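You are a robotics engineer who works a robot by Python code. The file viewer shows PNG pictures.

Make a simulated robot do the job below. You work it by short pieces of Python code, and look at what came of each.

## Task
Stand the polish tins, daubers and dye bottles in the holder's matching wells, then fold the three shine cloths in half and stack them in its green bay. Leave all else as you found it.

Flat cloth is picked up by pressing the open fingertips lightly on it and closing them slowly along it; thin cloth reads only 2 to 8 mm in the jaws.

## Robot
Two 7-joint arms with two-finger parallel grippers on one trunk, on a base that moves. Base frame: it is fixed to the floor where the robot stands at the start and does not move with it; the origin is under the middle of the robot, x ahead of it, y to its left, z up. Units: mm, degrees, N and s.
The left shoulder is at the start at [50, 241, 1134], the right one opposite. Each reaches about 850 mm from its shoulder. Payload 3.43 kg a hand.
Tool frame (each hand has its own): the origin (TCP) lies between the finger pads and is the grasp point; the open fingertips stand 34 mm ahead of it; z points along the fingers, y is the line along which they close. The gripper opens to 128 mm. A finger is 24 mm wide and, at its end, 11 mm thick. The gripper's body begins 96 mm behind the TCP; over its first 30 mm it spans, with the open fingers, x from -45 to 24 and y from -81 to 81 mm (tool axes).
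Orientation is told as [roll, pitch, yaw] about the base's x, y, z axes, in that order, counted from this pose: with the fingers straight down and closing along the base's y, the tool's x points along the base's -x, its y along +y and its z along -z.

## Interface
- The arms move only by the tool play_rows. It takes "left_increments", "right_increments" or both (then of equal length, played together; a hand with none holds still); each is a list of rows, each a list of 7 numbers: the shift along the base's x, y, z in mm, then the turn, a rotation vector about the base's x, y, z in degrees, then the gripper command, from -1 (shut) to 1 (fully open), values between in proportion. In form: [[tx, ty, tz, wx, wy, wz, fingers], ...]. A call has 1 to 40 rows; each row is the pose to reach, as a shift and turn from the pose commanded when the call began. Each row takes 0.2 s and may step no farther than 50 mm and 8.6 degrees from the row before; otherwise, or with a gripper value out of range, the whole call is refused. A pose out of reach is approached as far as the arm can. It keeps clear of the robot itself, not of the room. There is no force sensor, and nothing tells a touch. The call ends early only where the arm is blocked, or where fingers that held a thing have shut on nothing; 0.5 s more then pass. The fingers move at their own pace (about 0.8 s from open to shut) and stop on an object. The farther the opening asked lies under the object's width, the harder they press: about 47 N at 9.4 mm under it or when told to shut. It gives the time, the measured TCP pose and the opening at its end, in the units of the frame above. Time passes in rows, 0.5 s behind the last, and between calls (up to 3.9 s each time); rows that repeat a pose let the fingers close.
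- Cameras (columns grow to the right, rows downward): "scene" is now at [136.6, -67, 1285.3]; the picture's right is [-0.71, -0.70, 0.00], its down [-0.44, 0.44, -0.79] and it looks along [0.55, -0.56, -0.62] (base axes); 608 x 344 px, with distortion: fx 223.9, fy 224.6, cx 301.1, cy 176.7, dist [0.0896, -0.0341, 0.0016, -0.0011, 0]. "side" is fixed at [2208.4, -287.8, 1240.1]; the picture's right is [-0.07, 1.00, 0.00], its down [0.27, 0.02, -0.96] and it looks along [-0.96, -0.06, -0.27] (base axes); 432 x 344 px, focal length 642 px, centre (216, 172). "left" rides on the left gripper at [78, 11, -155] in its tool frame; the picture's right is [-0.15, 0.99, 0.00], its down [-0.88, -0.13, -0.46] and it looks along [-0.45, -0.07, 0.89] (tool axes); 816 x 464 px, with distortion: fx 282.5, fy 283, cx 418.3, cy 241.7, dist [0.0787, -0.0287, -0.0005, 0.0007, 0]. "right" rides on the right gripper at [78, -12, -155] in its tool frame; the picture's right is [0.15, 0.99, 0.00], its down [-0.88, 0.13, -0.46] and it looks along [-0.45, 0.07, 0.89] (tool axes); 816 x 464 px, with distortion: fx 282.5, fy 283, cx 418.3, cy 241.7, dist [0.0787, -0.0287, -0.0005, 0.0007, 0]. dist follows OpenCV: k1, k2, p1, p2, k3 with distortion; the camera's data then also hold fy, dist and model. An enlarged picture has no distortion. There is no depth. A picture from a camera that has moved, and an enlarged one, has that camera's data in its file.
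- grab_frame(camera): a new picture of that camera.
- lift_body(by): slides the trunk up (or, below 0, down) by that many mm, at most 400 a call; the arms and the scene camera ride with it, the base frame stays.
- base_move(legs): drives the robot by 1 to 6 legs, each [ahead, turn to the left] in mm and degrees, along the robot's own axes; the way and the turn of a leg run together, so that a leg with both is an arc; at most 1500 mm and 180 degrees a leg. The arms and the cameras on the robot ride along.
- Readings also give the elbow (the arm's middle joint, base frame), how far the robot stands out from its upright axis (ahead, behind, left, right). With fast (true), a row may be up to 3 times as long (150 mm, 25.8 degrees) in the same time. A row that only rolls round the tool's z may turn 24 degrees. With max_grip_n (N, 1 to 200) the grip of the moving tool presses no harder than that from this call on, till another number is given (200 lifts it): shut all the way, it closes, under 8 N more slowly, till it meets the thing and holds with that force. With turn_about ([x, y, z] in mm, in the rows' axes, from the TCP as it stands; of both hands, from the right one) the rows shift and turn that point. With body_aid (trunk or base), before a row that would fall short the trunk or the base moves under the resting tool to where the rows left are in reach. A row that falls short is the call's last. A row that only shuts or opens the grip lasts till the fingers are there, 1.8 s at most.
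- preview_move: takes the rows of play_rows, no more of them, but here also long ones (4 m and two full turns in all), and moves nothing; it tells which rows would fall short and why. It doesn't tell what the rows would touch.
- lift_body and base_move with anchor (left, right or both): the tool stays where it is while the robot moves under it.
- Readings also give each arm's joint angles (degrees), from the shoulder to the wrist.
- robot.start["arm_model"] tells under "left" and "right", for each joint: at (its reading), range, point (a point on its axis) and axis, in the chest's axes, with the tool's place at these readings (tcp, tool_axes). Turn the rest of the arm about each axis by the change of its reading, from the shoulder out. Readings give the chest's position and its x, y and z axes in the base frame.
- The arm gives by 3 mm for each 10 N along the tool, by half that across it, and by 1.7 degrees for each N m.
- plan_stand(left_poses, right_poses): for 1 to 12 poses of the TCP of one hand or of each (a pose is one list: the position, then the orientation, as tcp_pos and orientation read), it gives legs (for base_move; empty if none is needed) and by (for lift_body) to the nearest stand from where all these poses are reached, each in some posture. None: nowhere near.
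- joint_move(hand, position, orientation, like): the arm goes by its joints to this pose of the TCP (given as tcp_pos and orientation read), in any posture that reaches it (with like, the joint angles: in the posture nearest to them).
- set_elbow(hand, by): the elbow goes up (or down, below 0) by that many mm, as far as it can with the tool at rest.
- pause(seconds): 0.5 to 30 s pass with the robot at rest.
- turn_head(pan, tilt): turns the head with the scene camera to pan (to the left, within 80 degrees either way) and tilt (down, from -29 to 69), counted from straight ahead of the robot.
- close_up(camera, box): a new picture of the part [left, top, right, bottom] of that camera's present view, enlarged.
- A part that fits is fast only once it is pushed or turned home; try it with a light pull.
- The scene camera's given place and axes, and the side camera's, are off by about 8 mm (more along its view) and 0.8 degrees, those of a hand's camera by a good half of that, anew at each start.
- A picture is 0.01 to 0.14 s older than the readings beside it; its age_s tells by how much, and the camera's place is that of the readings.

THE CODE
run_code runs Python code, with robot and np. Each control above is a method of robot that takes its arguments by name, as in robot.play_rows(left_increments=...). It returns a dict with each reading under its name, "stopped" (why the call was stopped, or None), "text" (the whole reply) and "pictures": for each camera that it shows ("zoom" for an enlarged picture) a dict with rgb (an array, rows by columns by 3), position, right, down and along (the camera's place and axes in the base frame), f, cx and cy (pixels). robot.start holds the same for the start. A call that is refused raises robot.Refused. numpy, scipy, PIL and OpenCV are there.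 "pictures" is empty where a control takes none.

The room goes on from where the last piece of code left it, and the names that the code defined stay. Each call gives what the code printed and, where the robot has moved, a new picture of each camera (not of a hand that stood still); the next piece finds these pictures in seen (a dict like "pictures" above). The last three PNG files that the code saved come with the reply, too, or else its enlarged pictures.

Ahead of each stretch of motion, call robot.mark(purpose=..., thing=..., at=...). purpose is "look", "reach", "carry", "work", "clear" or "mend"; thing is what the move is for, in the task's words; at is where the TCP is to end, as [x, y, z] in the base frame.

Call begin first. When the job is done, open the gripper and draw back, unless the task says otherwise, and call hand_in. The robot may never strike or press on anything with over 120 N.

Request:
begin()

```text
The code runs in /workdir/runs/start0.
time: 0.0
left_tcp_pos: [440.0, -20.1, 982.7]
left_orientation: [0.1, 0.0, 0.0]
left_grip_width: 128.0
left_joint angles: [97.8, 8.2, -84.4, 84.9, -82.9, 97.4, -102.4]
left_elbow: [357.0, 266.0, 1178.0]
right_tcp_pos: [349.4, -436.1, 1004.4]
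right_orientation: [-0.4, 0.0, 0.0]
right_grip_width: 128.0
right_joint angles: [140.8, 85.7, -122.7, 112.6, -80.1, 105.4, -152.9]
right_elbow: [84.0, -549.1, 1158.0]
trunk travel left (down, up): [-305.0, 96.0]
robot x, y, heading: [-1.0, -1.9, 0.0]
stands out: [480.0, 280.0, 320.0, 610.0]
chest position: [-0.0, 0.0, 1133.9]
chest axes: [[1.0, 0.0, 0.0], [0.0, 1.0, 0.0], [0.0, 0.0, 1.0]]
head pan, tilt: [-45.2, 38.2]
at 0 s; pictures: scene, right, left, side
```

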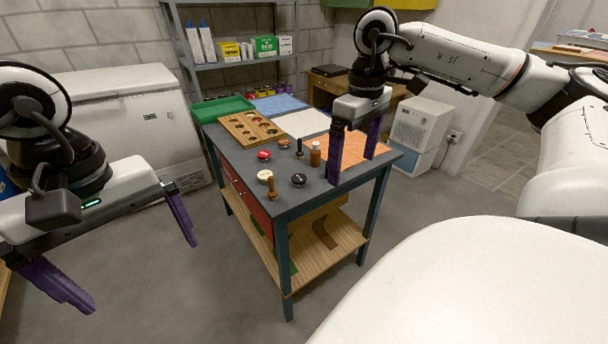

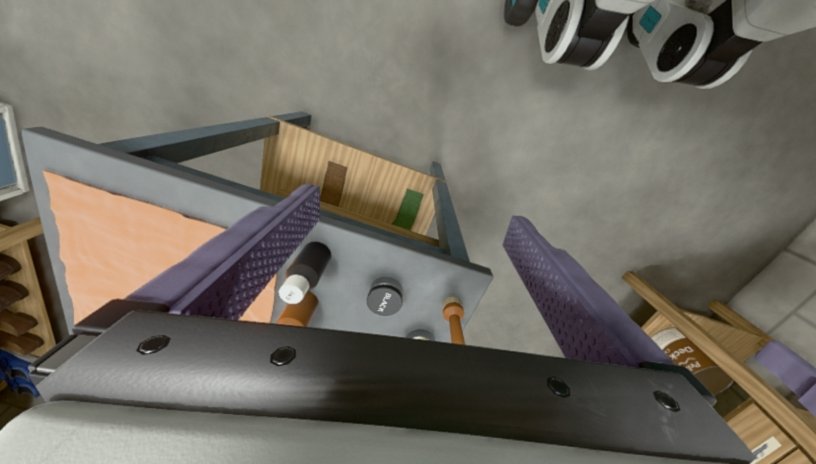

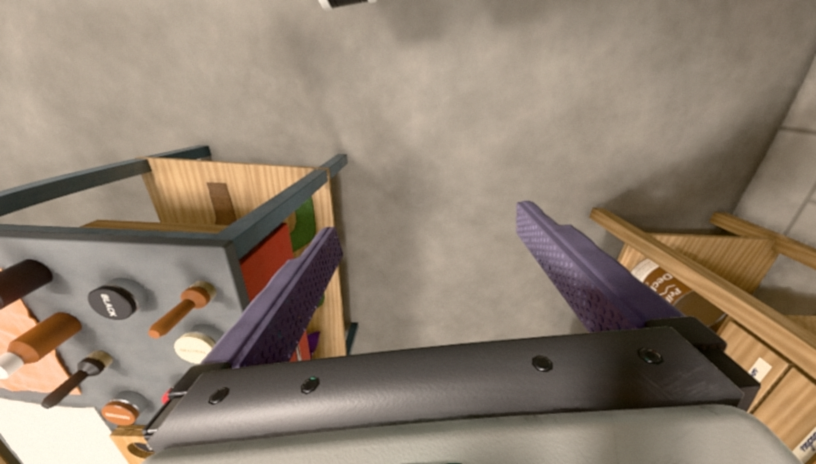

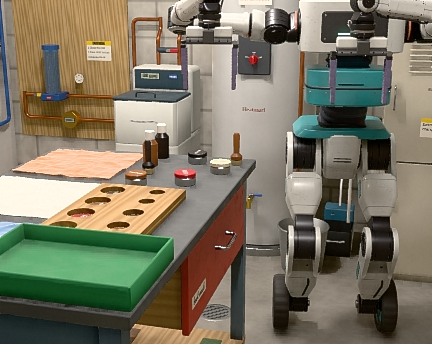

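```python
import json
print({k:(v if k not in('pictures','text') else None) for k,v in robot.start.items()})
for k,p in robot.start['pictures'].items(): print(k,{a:(b if a!='rgb' else b.shape) for a,b in p.items()})
a=robot.close_up(camera='scene',box=[180,80,410,230])
b=robot.close_up(camera='side',box=[0,110,270,330])
for r in (a,b): print({a:(b if a!='rgb' else b.shape) for a,b in r['pictures']['zoom'].items()})
```

```text
{'stopped': None, 'text': None, 'time': 0.0, 'left_tcp_pos': [440.0, -20.1, 982.7], 'left_orientation': [0.1, 0.0, 0.0], 'left_grip_width': 128.0, 'left_joint angles': [97.8, 8.2, -84.4, 84.9, -82.9, 97.4, -102.4], 'left_elbow': [357.0, 266.0, 1178.0], 'right_tcp_pos': [349.4, -436.1, 1004.4], 'right_orientation': [-0.4, 0.0, 0.0], 'right_grip_width': 128.0, 'right_joint angles': [140.8, 85.7, -122.7, 112.6, -80.1, 105.4, -152.9], 'right_elbow': [84.0, -549.1, 1158.0], 'trunk travel left (down, up)': [-305.0, 96.0], 'robot x, y, heading': [-1.0, -1.9, 0.0], 'stands out': [480.0, 280.0, 320.0, 610.0], 'chest position': [-0.0, 0.0, 1133.9], 'chest axes': [[1.0, 0.0, 0.0], [0.0, 1.0, 0.0], [0.0, 0.0, 1.0]], 'head pan, tilt': [-45.2, 38.2], 'pictures': None, 'arm_model': {'left': {'at': [97.83, 8.18, -84.42, 84.92, -82.86, 97.37, -102.41], 'range': [[-66.0, 170.0], [-23.0, 147.0], [-147.0, 147.0], [2.0, 144.0], [-164.0, 164.0], [-115.0, 115.0], [-172.0, 172.0]], 'point': [[50.0, 176.8, 0.0], [50.0, 241.2, 0.0], [141.2, 254.4, 12.5], [356.5, 265.6, 44.1], [396.3, 177.1, 58.8], [439.9, -20.5, 84.7], [439.9, -20.4, 29.7]], 'axis': [[0.0, -1.0, 0.0], [-0.1363, 0.0, 0.9907], [-0.9806, -0.1423, -0.1349], [0.1493, -0.0962, -0.9841], [-0.2135, 0.9687, -0.127], [0.9765, 0.2153, 0.0009], [-0.0006, -0.0015, 1.0]], 'slides': [False, False, False, False, False, False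, False], 'tcp': [440.0, -20.1, -151.3], 'tool_axes': [[-1.0, -0.0004, -0.0006], [-0.0004, 1.0, 0.0015], [0.0006, 0.0015, -1.0]]}, 'right': {'at': [140.76, 85.68, -122.66, 112.56, -80.06, 105.39, -152.91], 'range': [[-66.0, 170.0], [-23.0, 147.0], [-147.0, 147.0], [2.0, 144.0], [-164.0, 164.0], [-115.0, 115.0], [-172.0, 172.0]], 'point': [[50.0, -176.7, 0.0], [50.0, -241.1, 0.0], [54.4, -333.9, 5.4], [83.7, -549.0, 24.3], [174.3, -524.6, 52.9], [349.4, -434.6, 106.5], [349.4, -435.0, 51.5]], 'axis': [[0.0, -1.0, 0.0], [0.7745, 0.0, -0.6326], [0.0476, -0.9972, 0.0583], [-0.3116, 0.0406, 0.9493], [0.8582, 0.441, 0.2628], [-0.4557, 0.8901, -0.0058], [0.0003, -0.0063, -1.0]], 'slides': [False, False, False, False, False, False, False], 'tcp': [349.4, -436.1, -129.5], 'tool_axes': [[-1.0, -0.0003, -0.0003], [-0.0003, 1.0, -0.0063], [0.0003, -0.0063, -1.0]]}}}
scene {'position': array([ 136.6,  -67. , 1285.3]), 'right': array([-0.7092, -0.705 ,  0.    ]), 'down': array([-0.4356,  0.4382, -0.7863]), 'along': array([ 0.5544, -0.5577, -0.6178]), 'f': 223.9, 'cx': 301.1, 'cy': 176.7, 'fy': 224.6, 'dist': array([ 0.0896, -0.0341,  0.0016, -0.0011,  0.    ]), 'model': 'radial', 'age_s': 0.078, 'rgb': (344, 608, 3)}
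right {'position': array([ 271.7, -445.4, 1160.2]), 'right': array([-0.1457,  0.9893, -0.009 ]), 'down': array([0.8803, 0.1339, 0.4552]), 'along': array([ 0.4515,  0.0584, -0.8903]), 'f': 282.5, 'cx': 418.3, 'cy': 241.7, 'fy': 283.0, 'dist': array([ 0.0787, -0.0287, -0.0005,  0.0007,  0.    ]), 'model': 'radial', 'age_s': 0.09, 'rgb': (464, 816, 3)}
left {'position': array([ 362.6,   -9. , 1137.4]), 'right': array([ 0.1472,  0.9891, -0.001 ]), 'down': array([ 0.8799, -0.1305,  0.4568]), 'along': array([ 0.4517, -0.0681, -0.8895]), 'f': 282.5, 'cx': 418.3, 'cy': 241.7, 'fy': 283.0, 'dist': array([ 0.0787, -0.0287, -0.0005,  0.0007,  0.    ]), 'model': 'radial', 'age_s': 0.081, 'rgb': (464, 816, 3)}
side {'position': array([2208.4, -287.8, 1240.1]), 'right': array([-0.0669,  0.9978,  0.    ]), 'down': array([ 0.2661,  0.0178, -0.9638]), 'along': array([-0.9616, -0.0644, -0.2667]), 'f': 641.9, 'cx': 216.0, 'cy': 172.0, 'age_s': 0.085, 'rgb': (344, 432, 3)}
{'position': array([ 136.6,  -67. , 1285.3]), 'right': array([-0.7092, -0.705 ,  0.    ]), 'down': array([-0.4356,  0.4382, -0.7863]), 'along': array([ 0.5544, -0.5577, -0.6178]), 'f': 523.2, 'cx': 316.9, 'cy': 222.1, 'age_s': 0.078, 'rgb': (346, 608, 3)}
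{'position': array([2208.4, -287.8, 1240.1]), 'right': array([-0.0669,  0.9978,  0.    ]), 'down': array([ 0.2661,  0.0178, -0.9638]), 'along': array([-0.9616, -0.0644, -0.2667]), 'f': 1003.7, 'cx': 337.7, 'cy': 96.9, 'age_s': 0.085, 'rgb': (344, 432, 3)}
at 0 s; pictures: 002_zoom.png, 003_zoom.png
```

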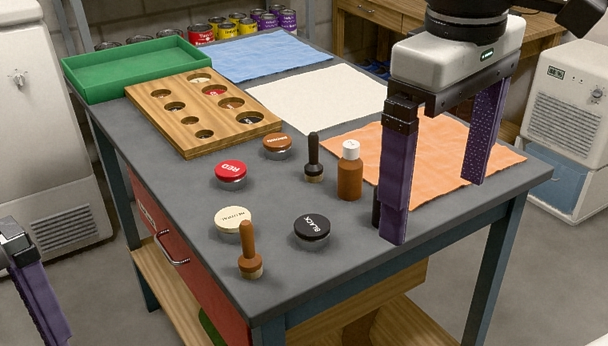

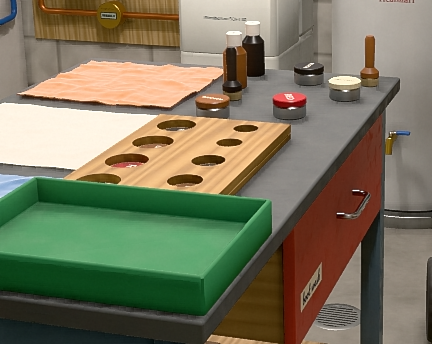

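```python
import cv2
from PIL import Image
def ray(p,u,v):
    f=p['f'];fy=p.get('fy',f)
    if 'dist' in p and p['dist'] is not None:
        K=np.array([[f,0,p['cx']],[0,fy,p['cy']],[0,0,1.]])
        x,y=cv2.undistortPointsIter(np.array([[[u,v]]],float),K,np.array(p['dist'],float),None,None,(3,50,1e-9)).ravel()
    else:
        x=(u-p['cx'])/f;y=(v-p['cy'])/fy
    d=np.array(p['along'])+x*np.array(p['right'])+y*np.array(p['down'])
    return np.array(p['position'],float),d/np.linalg.norm(d)
def onz(p,u,v,z):
    o,d=ray(p,u,v);return o+d*(z-o[2])/d[2]
def tri(*obs):
    A=np.zeros((3,3));b=np.zeros(3);R=[]
    for p,u,v in obs:
        o,d=ray(p,u,v);M=np.eye(3)-np.outer(d,d);A+=M;b+=M@o;R.append((o,M))
    X=np.linalg.solve(A,b)
    return X,[round(float(np.linalg.norm(M@(X-o))),1) for o,M in R]
def proj(p,X):
    X=np.array(X,float).reshape(-1,3)-np.array(p['position'])
    z=X@np.array(p['along']);x=X@np.array(p['right'])/z;y=X@np.array(p['down'])/z
    if 'dist' in p and p['dist'] is not None:
        k1,k2,p1,p2,k3=p['dist'];r2=x*x+y*y;s=1+k1*r2+k2*r2*r2+k3*r2**3
        x,y=x*s+2*p1*x*y+p2*(r2+2*x*x),y*s+p1*(r2+2*y*y)+2*p2*x*y
    return np.c_[p['cx']+p['f']*x,p['cy']+p.get('fy',p['f'])*y]
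np.set_printoptions(precision=1,suppress=True)
S0=robot.start['pictures']
def zoom(cam,box):
    return robot.close_up(camera=cam,box=list(box))['pictures']['zoom']
def save(p,name,s=1):
    im=Image.fromarray(p['rgb'] if isinstance(p,dict) else p)
    if s!=1: im=im.resize((int(im.width*s),int(im.height*s)),Image.LANCZOS)
    im.save(name)
z1=zoom('scene',[205,98,307,156]); save(z1,'z1.png',2)
z2=zoom('scene',[240,130,350,205]); save(z2,'z2.png',2)
z3=zoom('side',[100,110,260,200]); save(z3,'z3.png',2)
```

```text
at 0 s; pictures: z1.png, z2.png, z3.png
```

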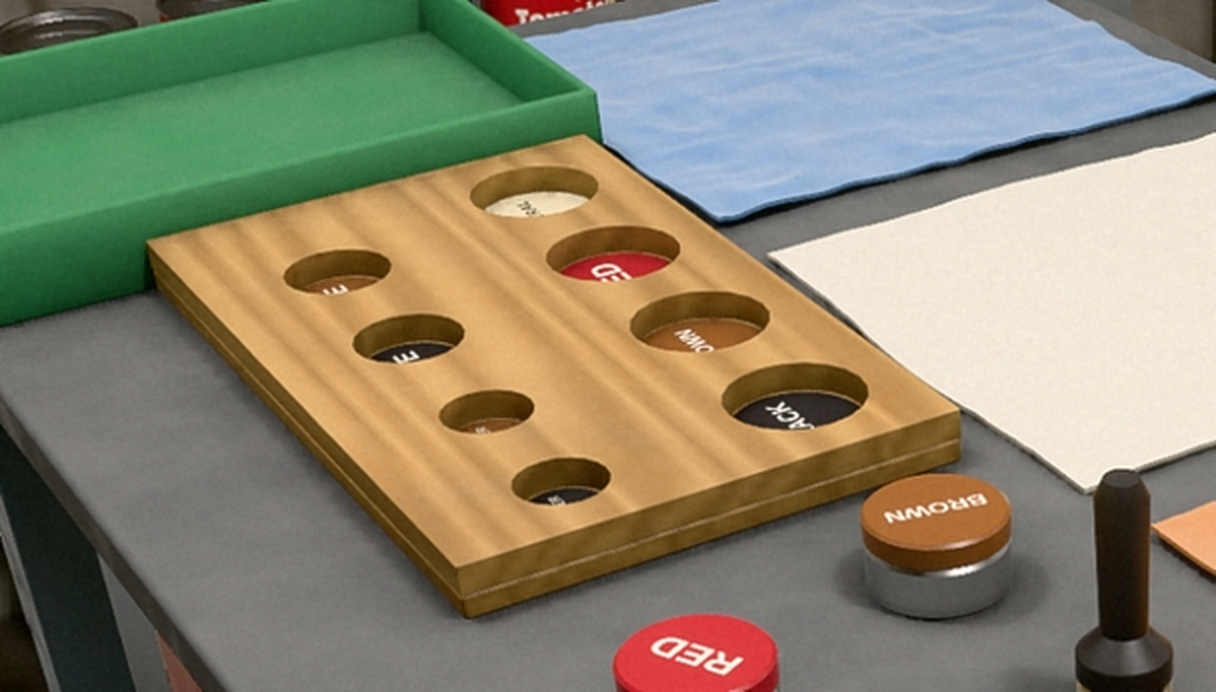

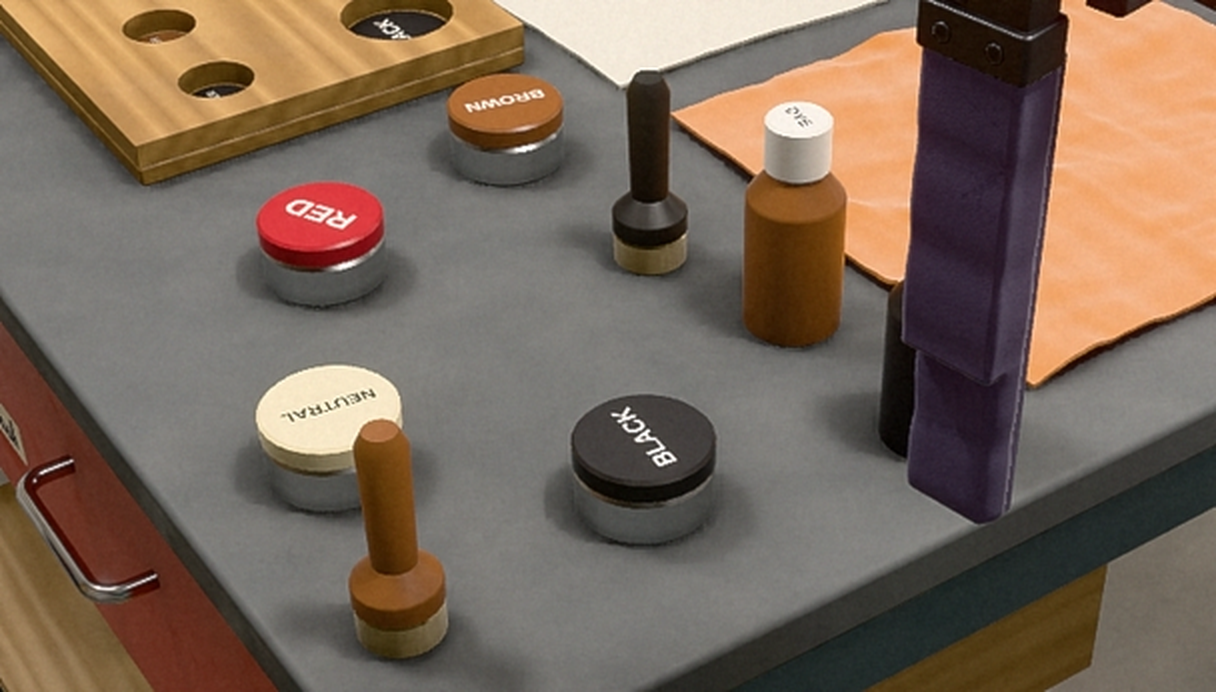

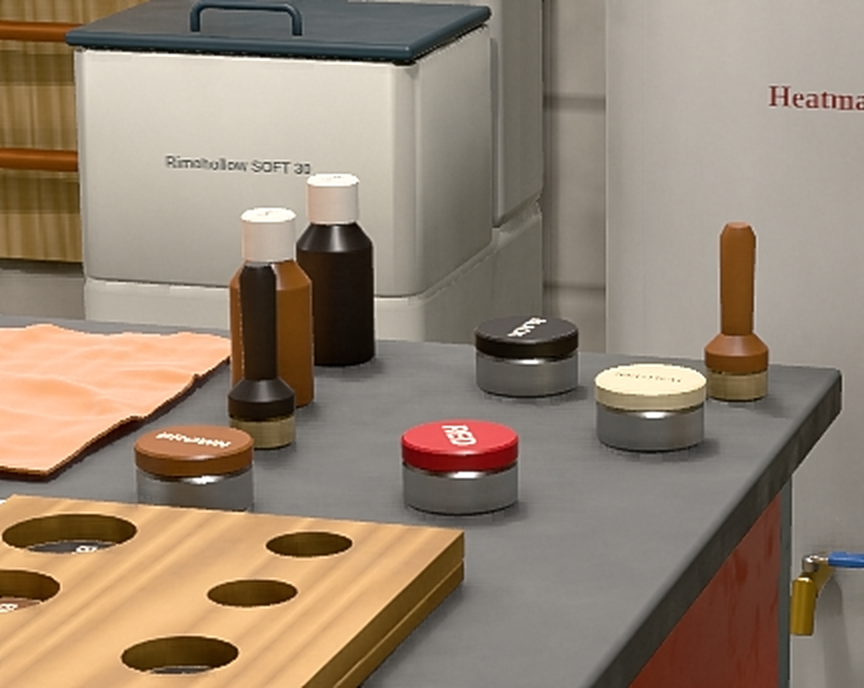

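```python
z4=zoom('left',[0,220,300,464]); save(z4,'z4.png',1.5)
z5=zoom('right',[250,200,510,360]); save(z5,'z5.png',1.5)
z6=zoom('side',[0,140,216,320]); save(z6,'z6.png',2.5)
print(z4['rgb'].shape,z5['rgb'].shape,z6['rgb'].shape)
def o(p,u,v,s=2): return (p,(u+0.5)/s-0.5,(v+0.5)/s-0.5)
for n,a,b in [('brdaub',(378,432),(738,226)),('bkdaub',(648,77),(257,263)),('brdye',(798,118),(269,213)),('bktin',(644,438),(526,327)),('neu',(329,408),(651,378)),('red',(320,215),(461,435)),('brown',(505,102),(194,440))]:
    print(n,tri(o(z2,*a),o(z3,*b)))
```

```text
(459, 816, 3) (459, 816, 3) (344, 432, 3)
brdaub (array([ 548. , -350.9,  891.4]), [7.5, 7.5])
bkdaub (array([ 647.2, -568.3,  891.7]), [5.4, 5.4])
brdye (array([ 574.8, -574.4,  900.3]), [5.2, 5.2])
bktin (array([ 537.8, -455.2,  836.6]), [6.7, 6.7])
neu (array([ 630. , -388.7,  835.3]), [7.8, 7.8])
red (array([ 733.6, -466. ,  834.9]), [7.2, 7.2])
brown (array([ 749.8, -581.2,  834.8]), [6.1, 6.1])
at 0 s; pictures: z4.png, z5.png, z6.png
```

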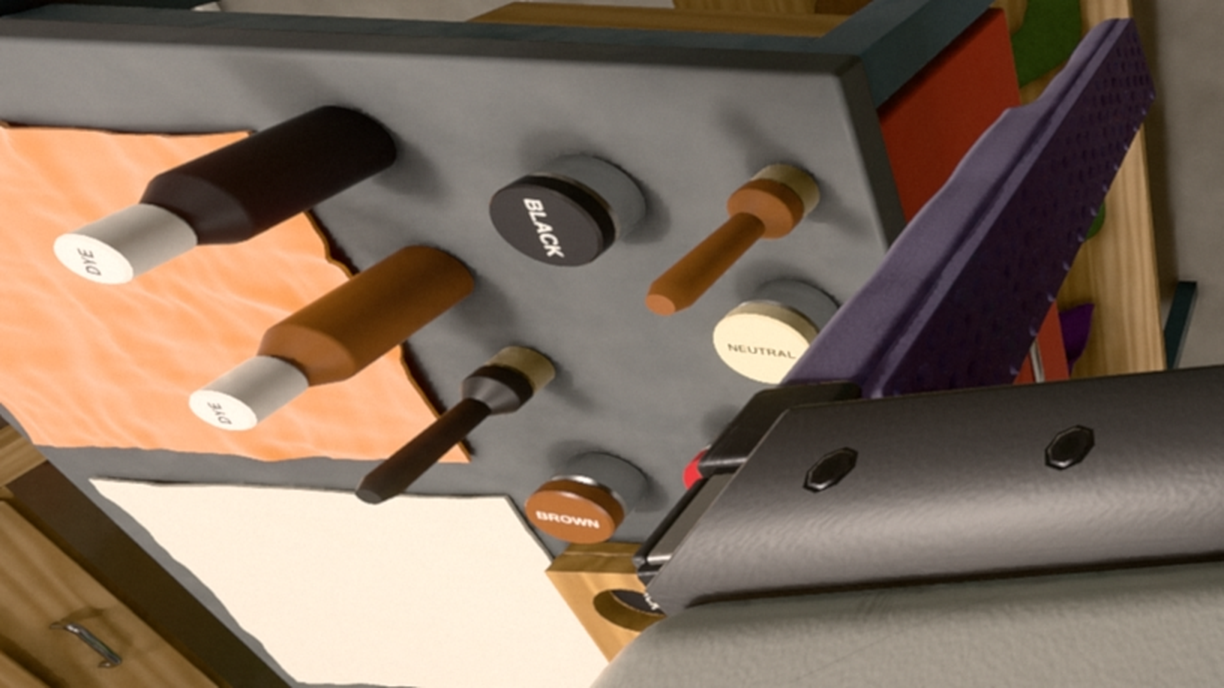

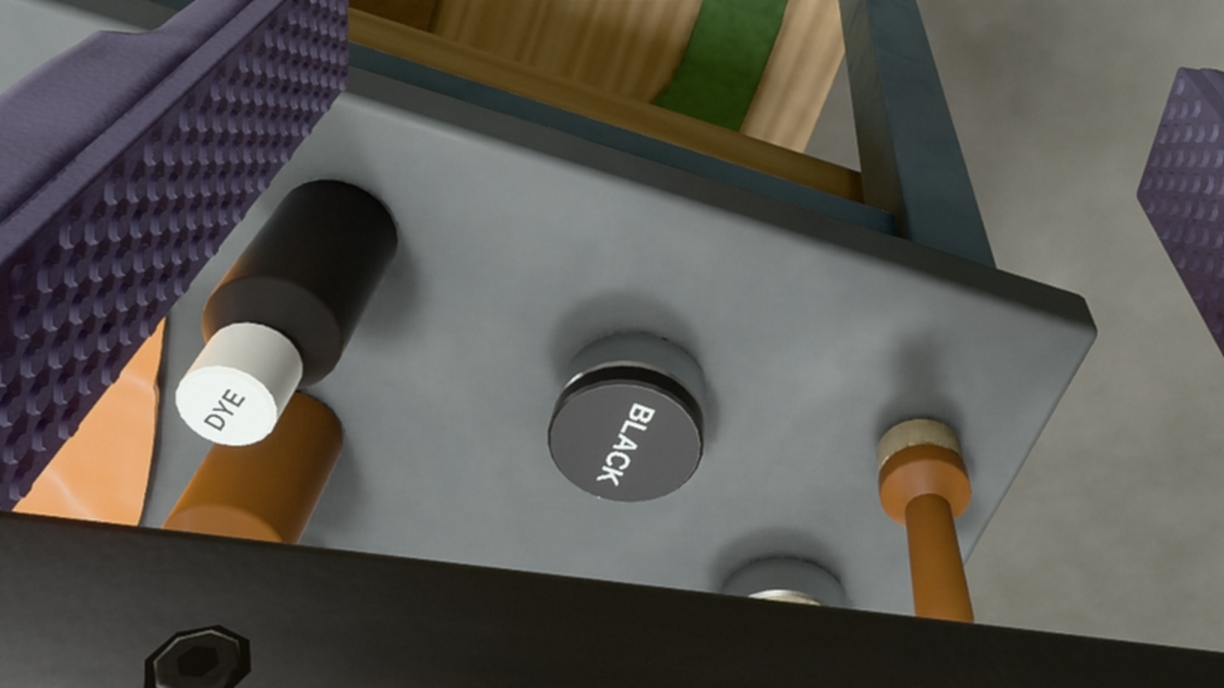

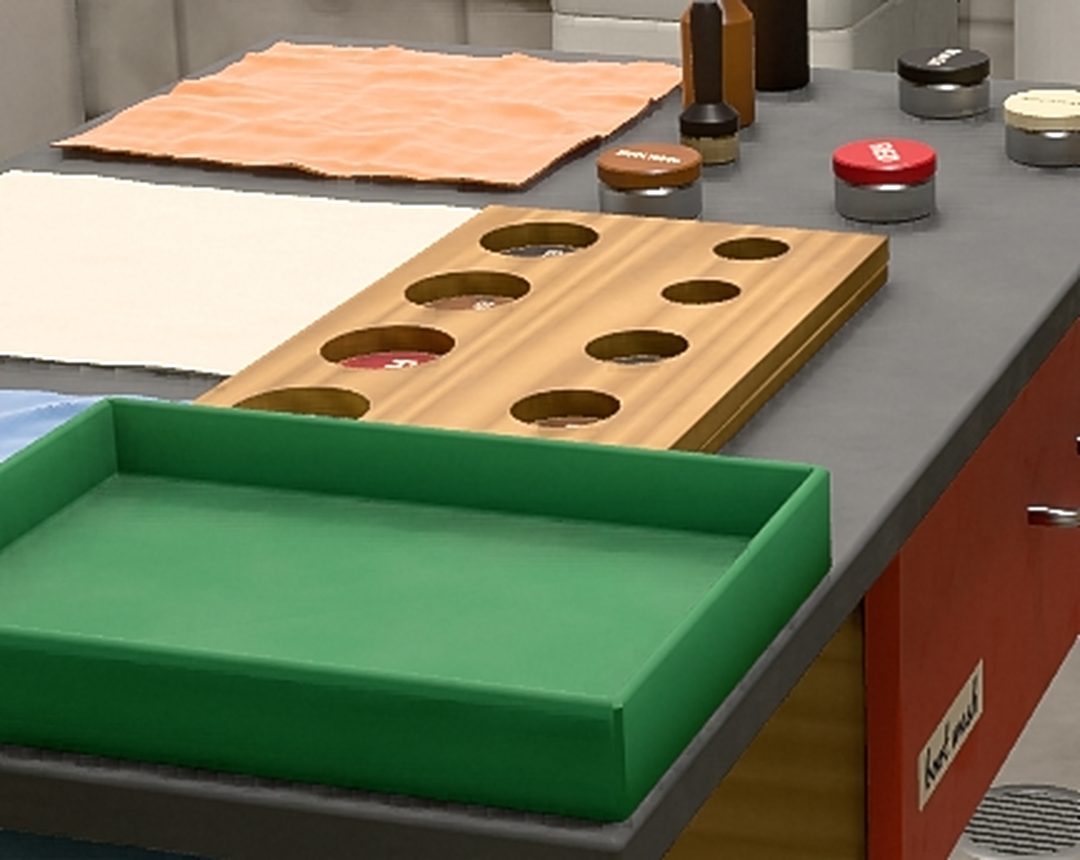

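```python
from scipy.optimize import least_squares
from scipy.spatial.transform import Rotation as Rot
Z={'z1':(z1,2,'scene'),'z2':(z2,2,'scene'),'z3':(z3,2,'side'),'z4':(z4,1.5,'left'),'z5':(z5,1.5,'right'),'z6':(z6,2.5,'side')}
OB={
'brdaub':dict(z2=(378,432),z3=(738,226),z4=(660,304)),
'bkdaub':dict(z2=(648,77),z3=(257,263),z4=(368,495)),
'brdye':dict(z2=(798,118),z3=(269,213),z4=(223,409)),
'bkdye':dict(z3=(333,179),z4=(93,258),z5=(227,405)),
'bktin':dict(z2=(644,438),z3=(526,327),z4=(547,220),z5=(626,441)),
'neu':dict(z2=(329,408),z3=(651,378),z4=(762,348)),
'red':dict(z2=(320,215),z3=(461,435)),
'brown':dict(z2=(505,102),z3=(194,440),z4=(571,517)),
'hc1':dict(z1=(958,410),z4=(548,571),z6=(489,206)),
'hc2':dict(z1=(457,568),z6=(888,236)),
'w_bktin':dict(z1=(795,397),z6=(539,239)),
'w_brown':dict(z1=(699,321),z6=(467,290)),
'w_red':dict(z1=(613,254),z6=(387,347)),
'w_bkdaub':dict(z1=(561,481),z6=(751,248)),
'w_brdaub':dict(z1=(486,412),z6=(701,292)),
'w_bkdye':dict(z1=(409,338),z6=(637,347)),
'w_brdye':dict(z1=(337,272),z6=(565,408)),
'bay1':dict(z1=(594,92),z6=(108,400)),
'or1':dict(z2=(672,115),z4=(469,461),z6=(525,184)),
'or2':dict(z2=(1031,383),z4=(250,131)),
'wh1':dict(z2=(622,86),z4=(508,496)),
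}
cams=['scene','side','left','right']
def adj(p,c):
    R=Rot.from_rotvec(np.radians(c[3:])).as_matrix()
    q=dict(p);q['position']=np.array(p['position'])+c[:3]
    for k in('right','down','along'):q[k]=R@np.array(p[k])
    return q
names=list(OB)
X0=np.array([tri(*[o(Z[k][0],*uv,Z[k][1]) for k,uv in OB[n].items()])[0] for n in names])
def res(x):
    C=x[:24].reshape(4,6);X=x[24:].reshape(-1,3);r=[]
    for n,P in zip(names,X):
        for k,uv in OB[n].items():
            p,s,c=Z[k];q=adj(p,C[cams.index(c)])
            r+=list((proj(q,P)[0]-np.array(o(p,*uv,s)[1:]))/0.8)
    for i,c in enumerate(cams):
        sp,sr=(6,0.55) if i<2 else (3,0.3)
        r+=list(C[i,:3]/sp)+list(C[i,3:]/sr)
    t=[X[names.index(n),2] for n in('bktin','neu','red','brown')];r+=list((t-np.mean(t))/0.3)
    t=[X[i,2] for i,n in enumerate(names) if n[:2] in('w_','hc')];r+=list((t-np.mean(t))/0.3)
    return np.array(r)
sol=least_squares(res,np.r_[np.zeros(24),X0.ravel()])
C0=sol.x[:24].reshape(4,6);P0=dict(zip(names,sol.x[24:].reshape(-1,3)))
np.set_printoptions(precision=2,suppress=True)
print(C0,np.sqrt(np.mean(sol.fun**2)))
for n in names:print(n,P0[n])
z7=zoom('scene',[180,80,410,230]);save(z7,'z7.png',2.5)
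```

```text
[[-4.39 10.92  3.17  0.52 -0.26  0.04]
 [ 1.73 -3.05 -1.11 -0.13 -0.1   0.11]
 [-1.89 -4.26  1.23 -0.41  0.63 -0.01]
 [ 2.56  2.29 -1.75  0.    0.02  0.15]] 0.5581246286307211
brdaub [ 558.69 -351.79  885.65]
bkdaub [ 658.01 -570.33  886.46]
brdye [ 584.4  -576.93  894.1 ]
bkdye [ 497.34 -559.6   893.74]
bktin [ 545.53 -455.39  829.57]
neu [ 640.71 -388.91  829.72]
red [ 746.33 -466.29  829.76]
brown [ 761.92 -582.01  829.73]
hc1 [ 823.96 -647.66  821.65]
hc2 [ 860.51 -452.02  821.74]
w_bktin [ 875.36 -612.01  821.7 ]
w_brown [ 952.69 -626.68  821.76]
w_red [1028.95 -641.19  821.71]
w_bkdaub [ 884.73 -512.17  821.81]
w_brdaub [ 948.81 -524.01  821.76]
w_bkdye [1022.38 -538.26  821.78]
w_brdye [1096.19 -552.05  821.75]
bay1 [1142.48 -716.78  838.65]
or1 [ 728.78 -654.39  806.95]
or2 [ 485.79 -605.78  804.65]
wh1 [ 773.07 -664.94  800.59]
at 0 s; pictures: z7.png
```

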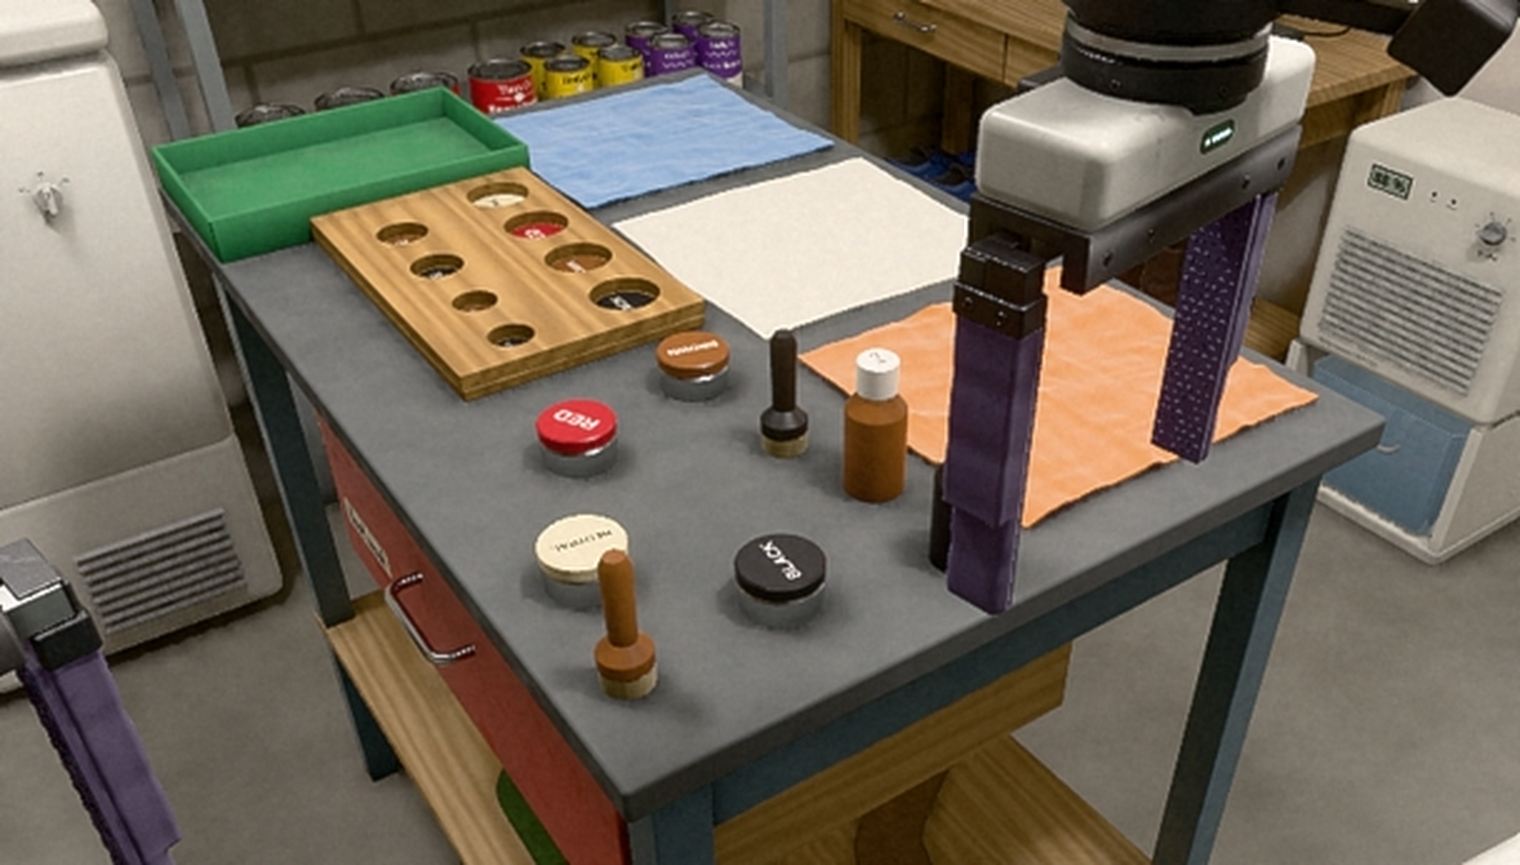

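```python
q7=adj(z7,C0[0])
def P7(u,v,z): return onz(*o(q7,u,v,2.5),z)
for n,(u,v,z) in dict(tc_near=(630,806,799),tc_right=(1385,420,799),tc_far=(700,68,799),tc_left=(158,185,799),
 bay_a=(153,148,838.6),bay_b=(445,88,838.6),bay_c=(529,146,838.6),bay_d=(213,222,838.6),bay_d0=(222,262,799),hc2_0=(466,400,799),hc2_1=(463,378,821.7),hc3=(311,217,821.7),hc4=(521,166,821.7),
 or1=(799,356,802),or2=(1026,526,802),or3=(1318,397,802),wh1=(767,338,801),wh2=(612,226,801),wh3=(862,158,801),bl1=(586,208,802),bl2=(835,145,802),bl3=(703,73,802),bl4=(495,120,802),
 leg=(378,780,0),freezer=(286,595,0),dehum=(1437,562,0)).items(): print(n,P7(u,v,z))
sc=adj(S0['scene'],C0[0])
for n,(u,v) in dict(leg1=(289,321),leg2=(360,266),leg3=(229,215),frz=(213,184),frz2=(120,218),wood=(0,312)).items(): print(n,onz(sc,u,v,0))
L=adj(S0['left'],C0[2]);R_=adj(S0['right'],C0[3])
for n,(u,v) in dict(leg1=(342,158),leg2=(205,150),leg3=(354,326),w1=(597,213),w2=(718,217)).items(): print(n,onz(L,u,v,0))
save(S0['left'],'a.png',1.6);save(S0['scene'],'b.png',2.2);save(S0['side'],'c.png',2.5)
```

```text
tc_near [ 490.78 -297.18  799.  ]
tc_right [ 386.26 -882.88  799.  ]
tc_far [ 1283.96 -1055.49   799.  ]
tc_left [1407.53 -473.72  799.  ]
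bay_a [1392.7  -474.92  838.6 ]
bay_b [1334.56 -754.41  838.6 ]
bay_c [1142.18 -718.94  838.6 ]
bay_d [1195.18 -437.55  838.6 ]
bay_d0 [1205.35 -438.69  799.  ]
hc2_0 [ 866.33 -456.03  799.  ]
hc2_1 [ 858.51 -452.7   821.7 ]
hc3 [1183.11 -515.66  821.7 ]
hc4 [1144.82 -708.99  821.7 ]
or1 [ 735.47 -661.77  802.  ]
or2 [ 487.67 -609.91  802.  ]
or3 [ 431.91 -873.96  802.  ]
wh1 [ 773.53 -665.6   801.  ]
wh2 [1017.64 -711.79  801.  ]
wh3 [ 963.76 -980.15  801.  ]
bl1 [1063.27 -718.6   802.  ]
bl2 [1004.39 -984.77  802.  ]
bl3 [ 1261.59 -1040.15   802.  ]
bl4 [1309.7  -791.75  802.  ]
leg [1346.83 -487.59    0.  ]
freezer [1782.15 -589.66    0.  ]
dehum [  556.01 -1894.84     0.  ]
leg1 [ 510.89 -333.27    0.  ]
leg2 [ 417.87 -833.89    0.  ]
leg3 [1353.73 -490.4     0.  ]
frz [1776.89 -586.04    0.  ]
frz2 [1901.5    67.03    0.  ]
wood [1617.92  682.53    0.  ]
leg1 [ 520.99 -349.11    0.  ]
leg2 [ 425.55 -850.73    0.  ]
leg3 [1364.84 -515.89    0.  ]
w1 [897.97 646.21   0.  ]
w2 [ 987.08 1115.73    0.  ]
at 0 s; pictures: a.png, b.png, c.png
```

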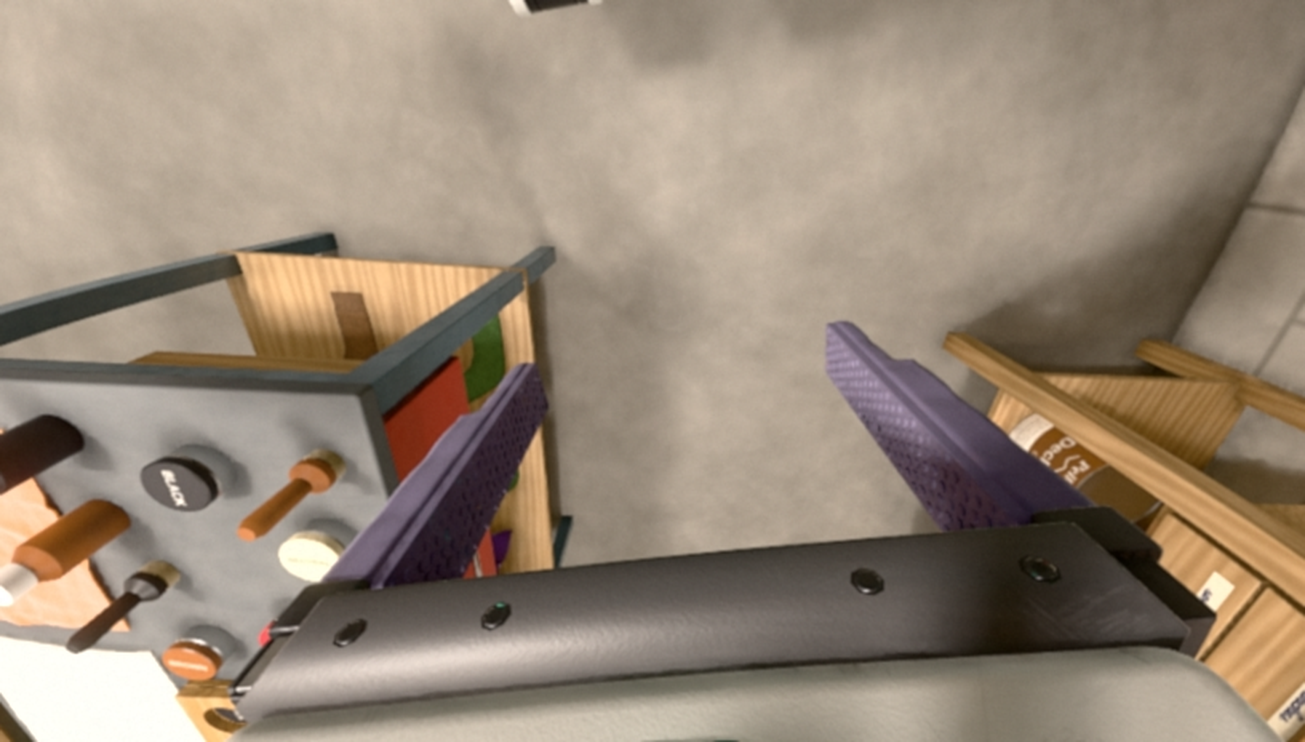

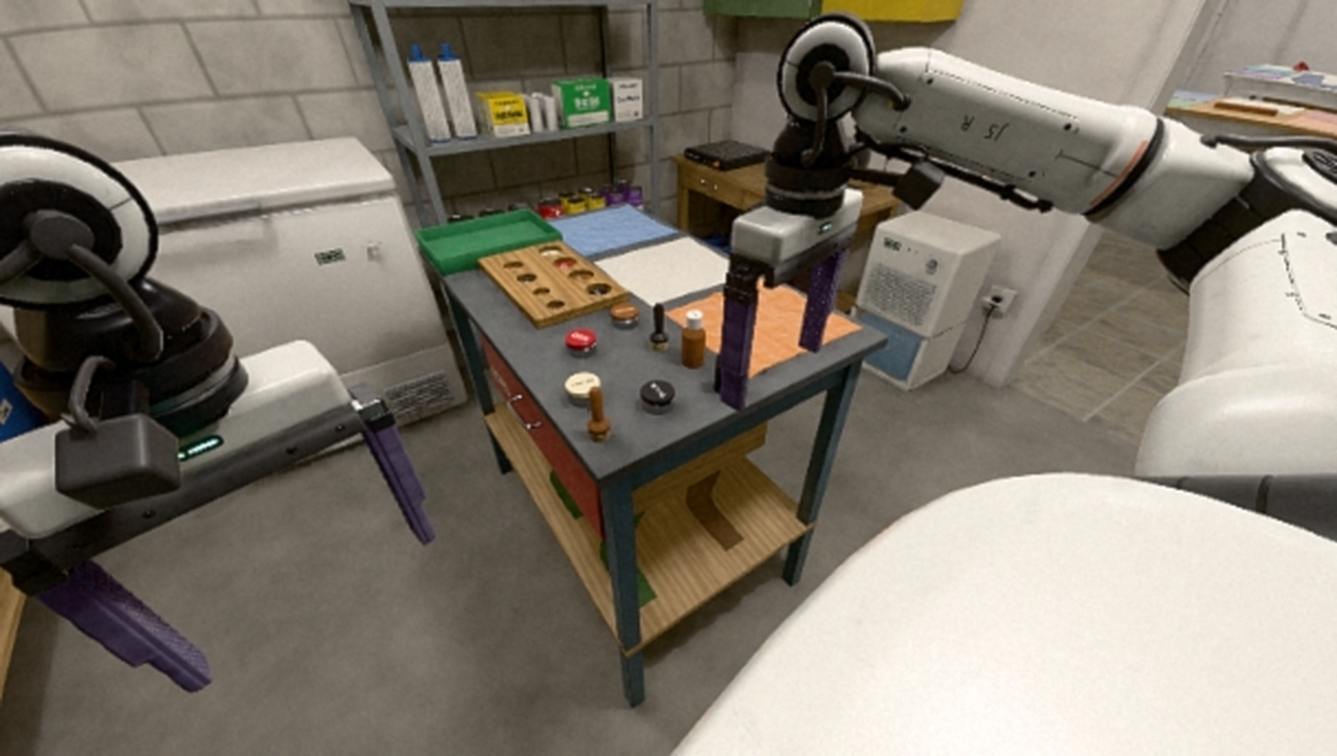

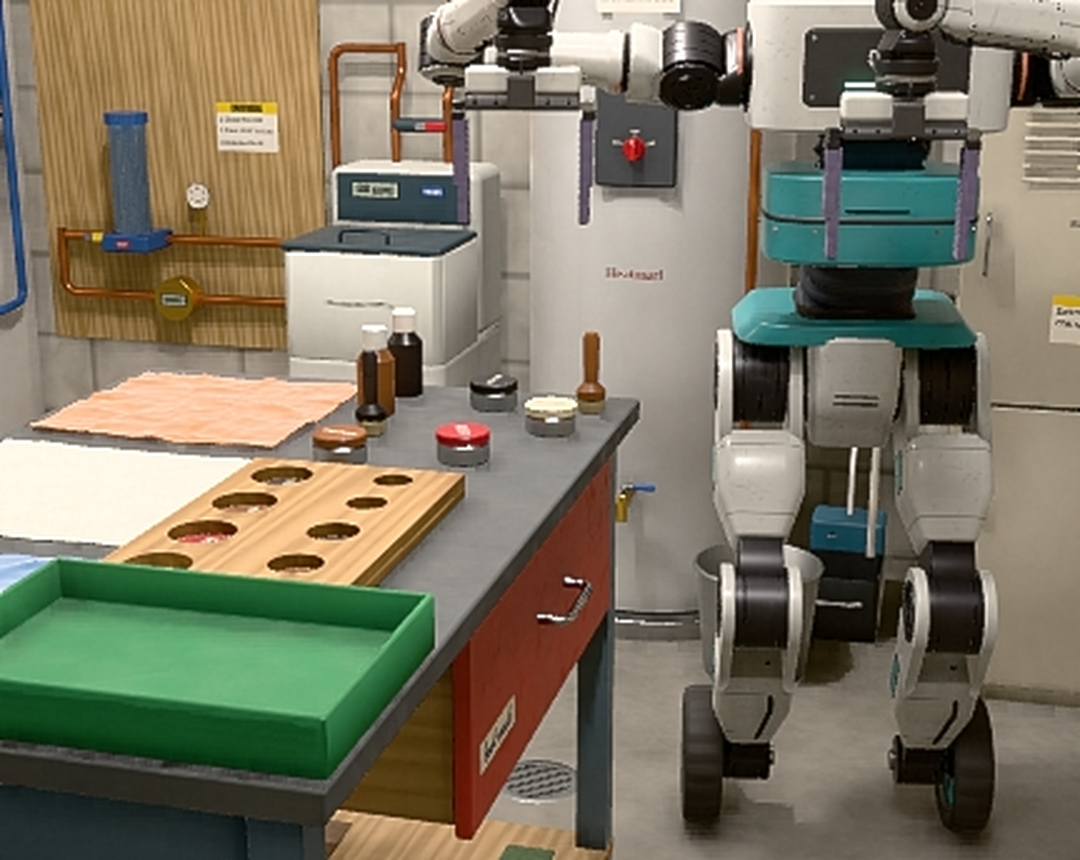

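```python
def ortho(p,z,x0,x1,y0,y1,res,frame=None,grid=None):
    xs=np.arange(x0,x1,res);ys=np.arange(y1,y0,-res)
    Xg,Yg=np.meshgrid(xs,ys);P=np.c_[Xg.ravel(),Yg.ravel(),np.full(Xg.size,z,float)]
    if frame is not None:P=frame(P)
    uv=proj(p,P);d=P-np.array(p['position']);zz=d@np.array(p['along'])
    bad=(zz<=0)|(np.linalg.norm(d,axis=1)/np.maximum(zz,1e-6)>2.0)
    uv[bad]=-10
    im=cv2.remap(p['rgb'],uv[:,0].reshape(Xg.shape).astype('f4'),uv[:,1].reshape(Xg.shape).astype('f4'),cv2.INTER_CUBIC)
    if grid:
        for x in np.arange(np.ceil(x0/grid)*grid,x1,grid):
            c=int(round((x-x0)/res));im[::3,c:c+1]=(0,255,255);cv2.putText(im,str(int(x)),(c+2,12),0,0.4,(255,255,0),1)
        for y in np.arange(np.ceil(y0/grid)*grid,y1,grid):
            r=int(round((y1-y)/res));im[r:r+1,::3]=(0,255,255);cv2.putText(im,str(int(y)),(2,r-2),0,0.4,(255,255,0),1)
    return im
sd=adj(S0['side'],C0[1])
ims=[ortho(p,0,-1200,2000,-2400,800,5,grid=500) for p in (sc,R_,sd,L)]
save(np.vstack([np.hstack(ims[:2]),np.hstack(ims[2:])]),'a.png')
zz=zoom('right',[480,0,816,130]);save(zz,'b.png',1.5)
zs=zoom('side',[230,60,432,344]);save(zs,'c.png',2.5)
```

```text
at 0 s; pictures: a.png, b.png, c.png
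```

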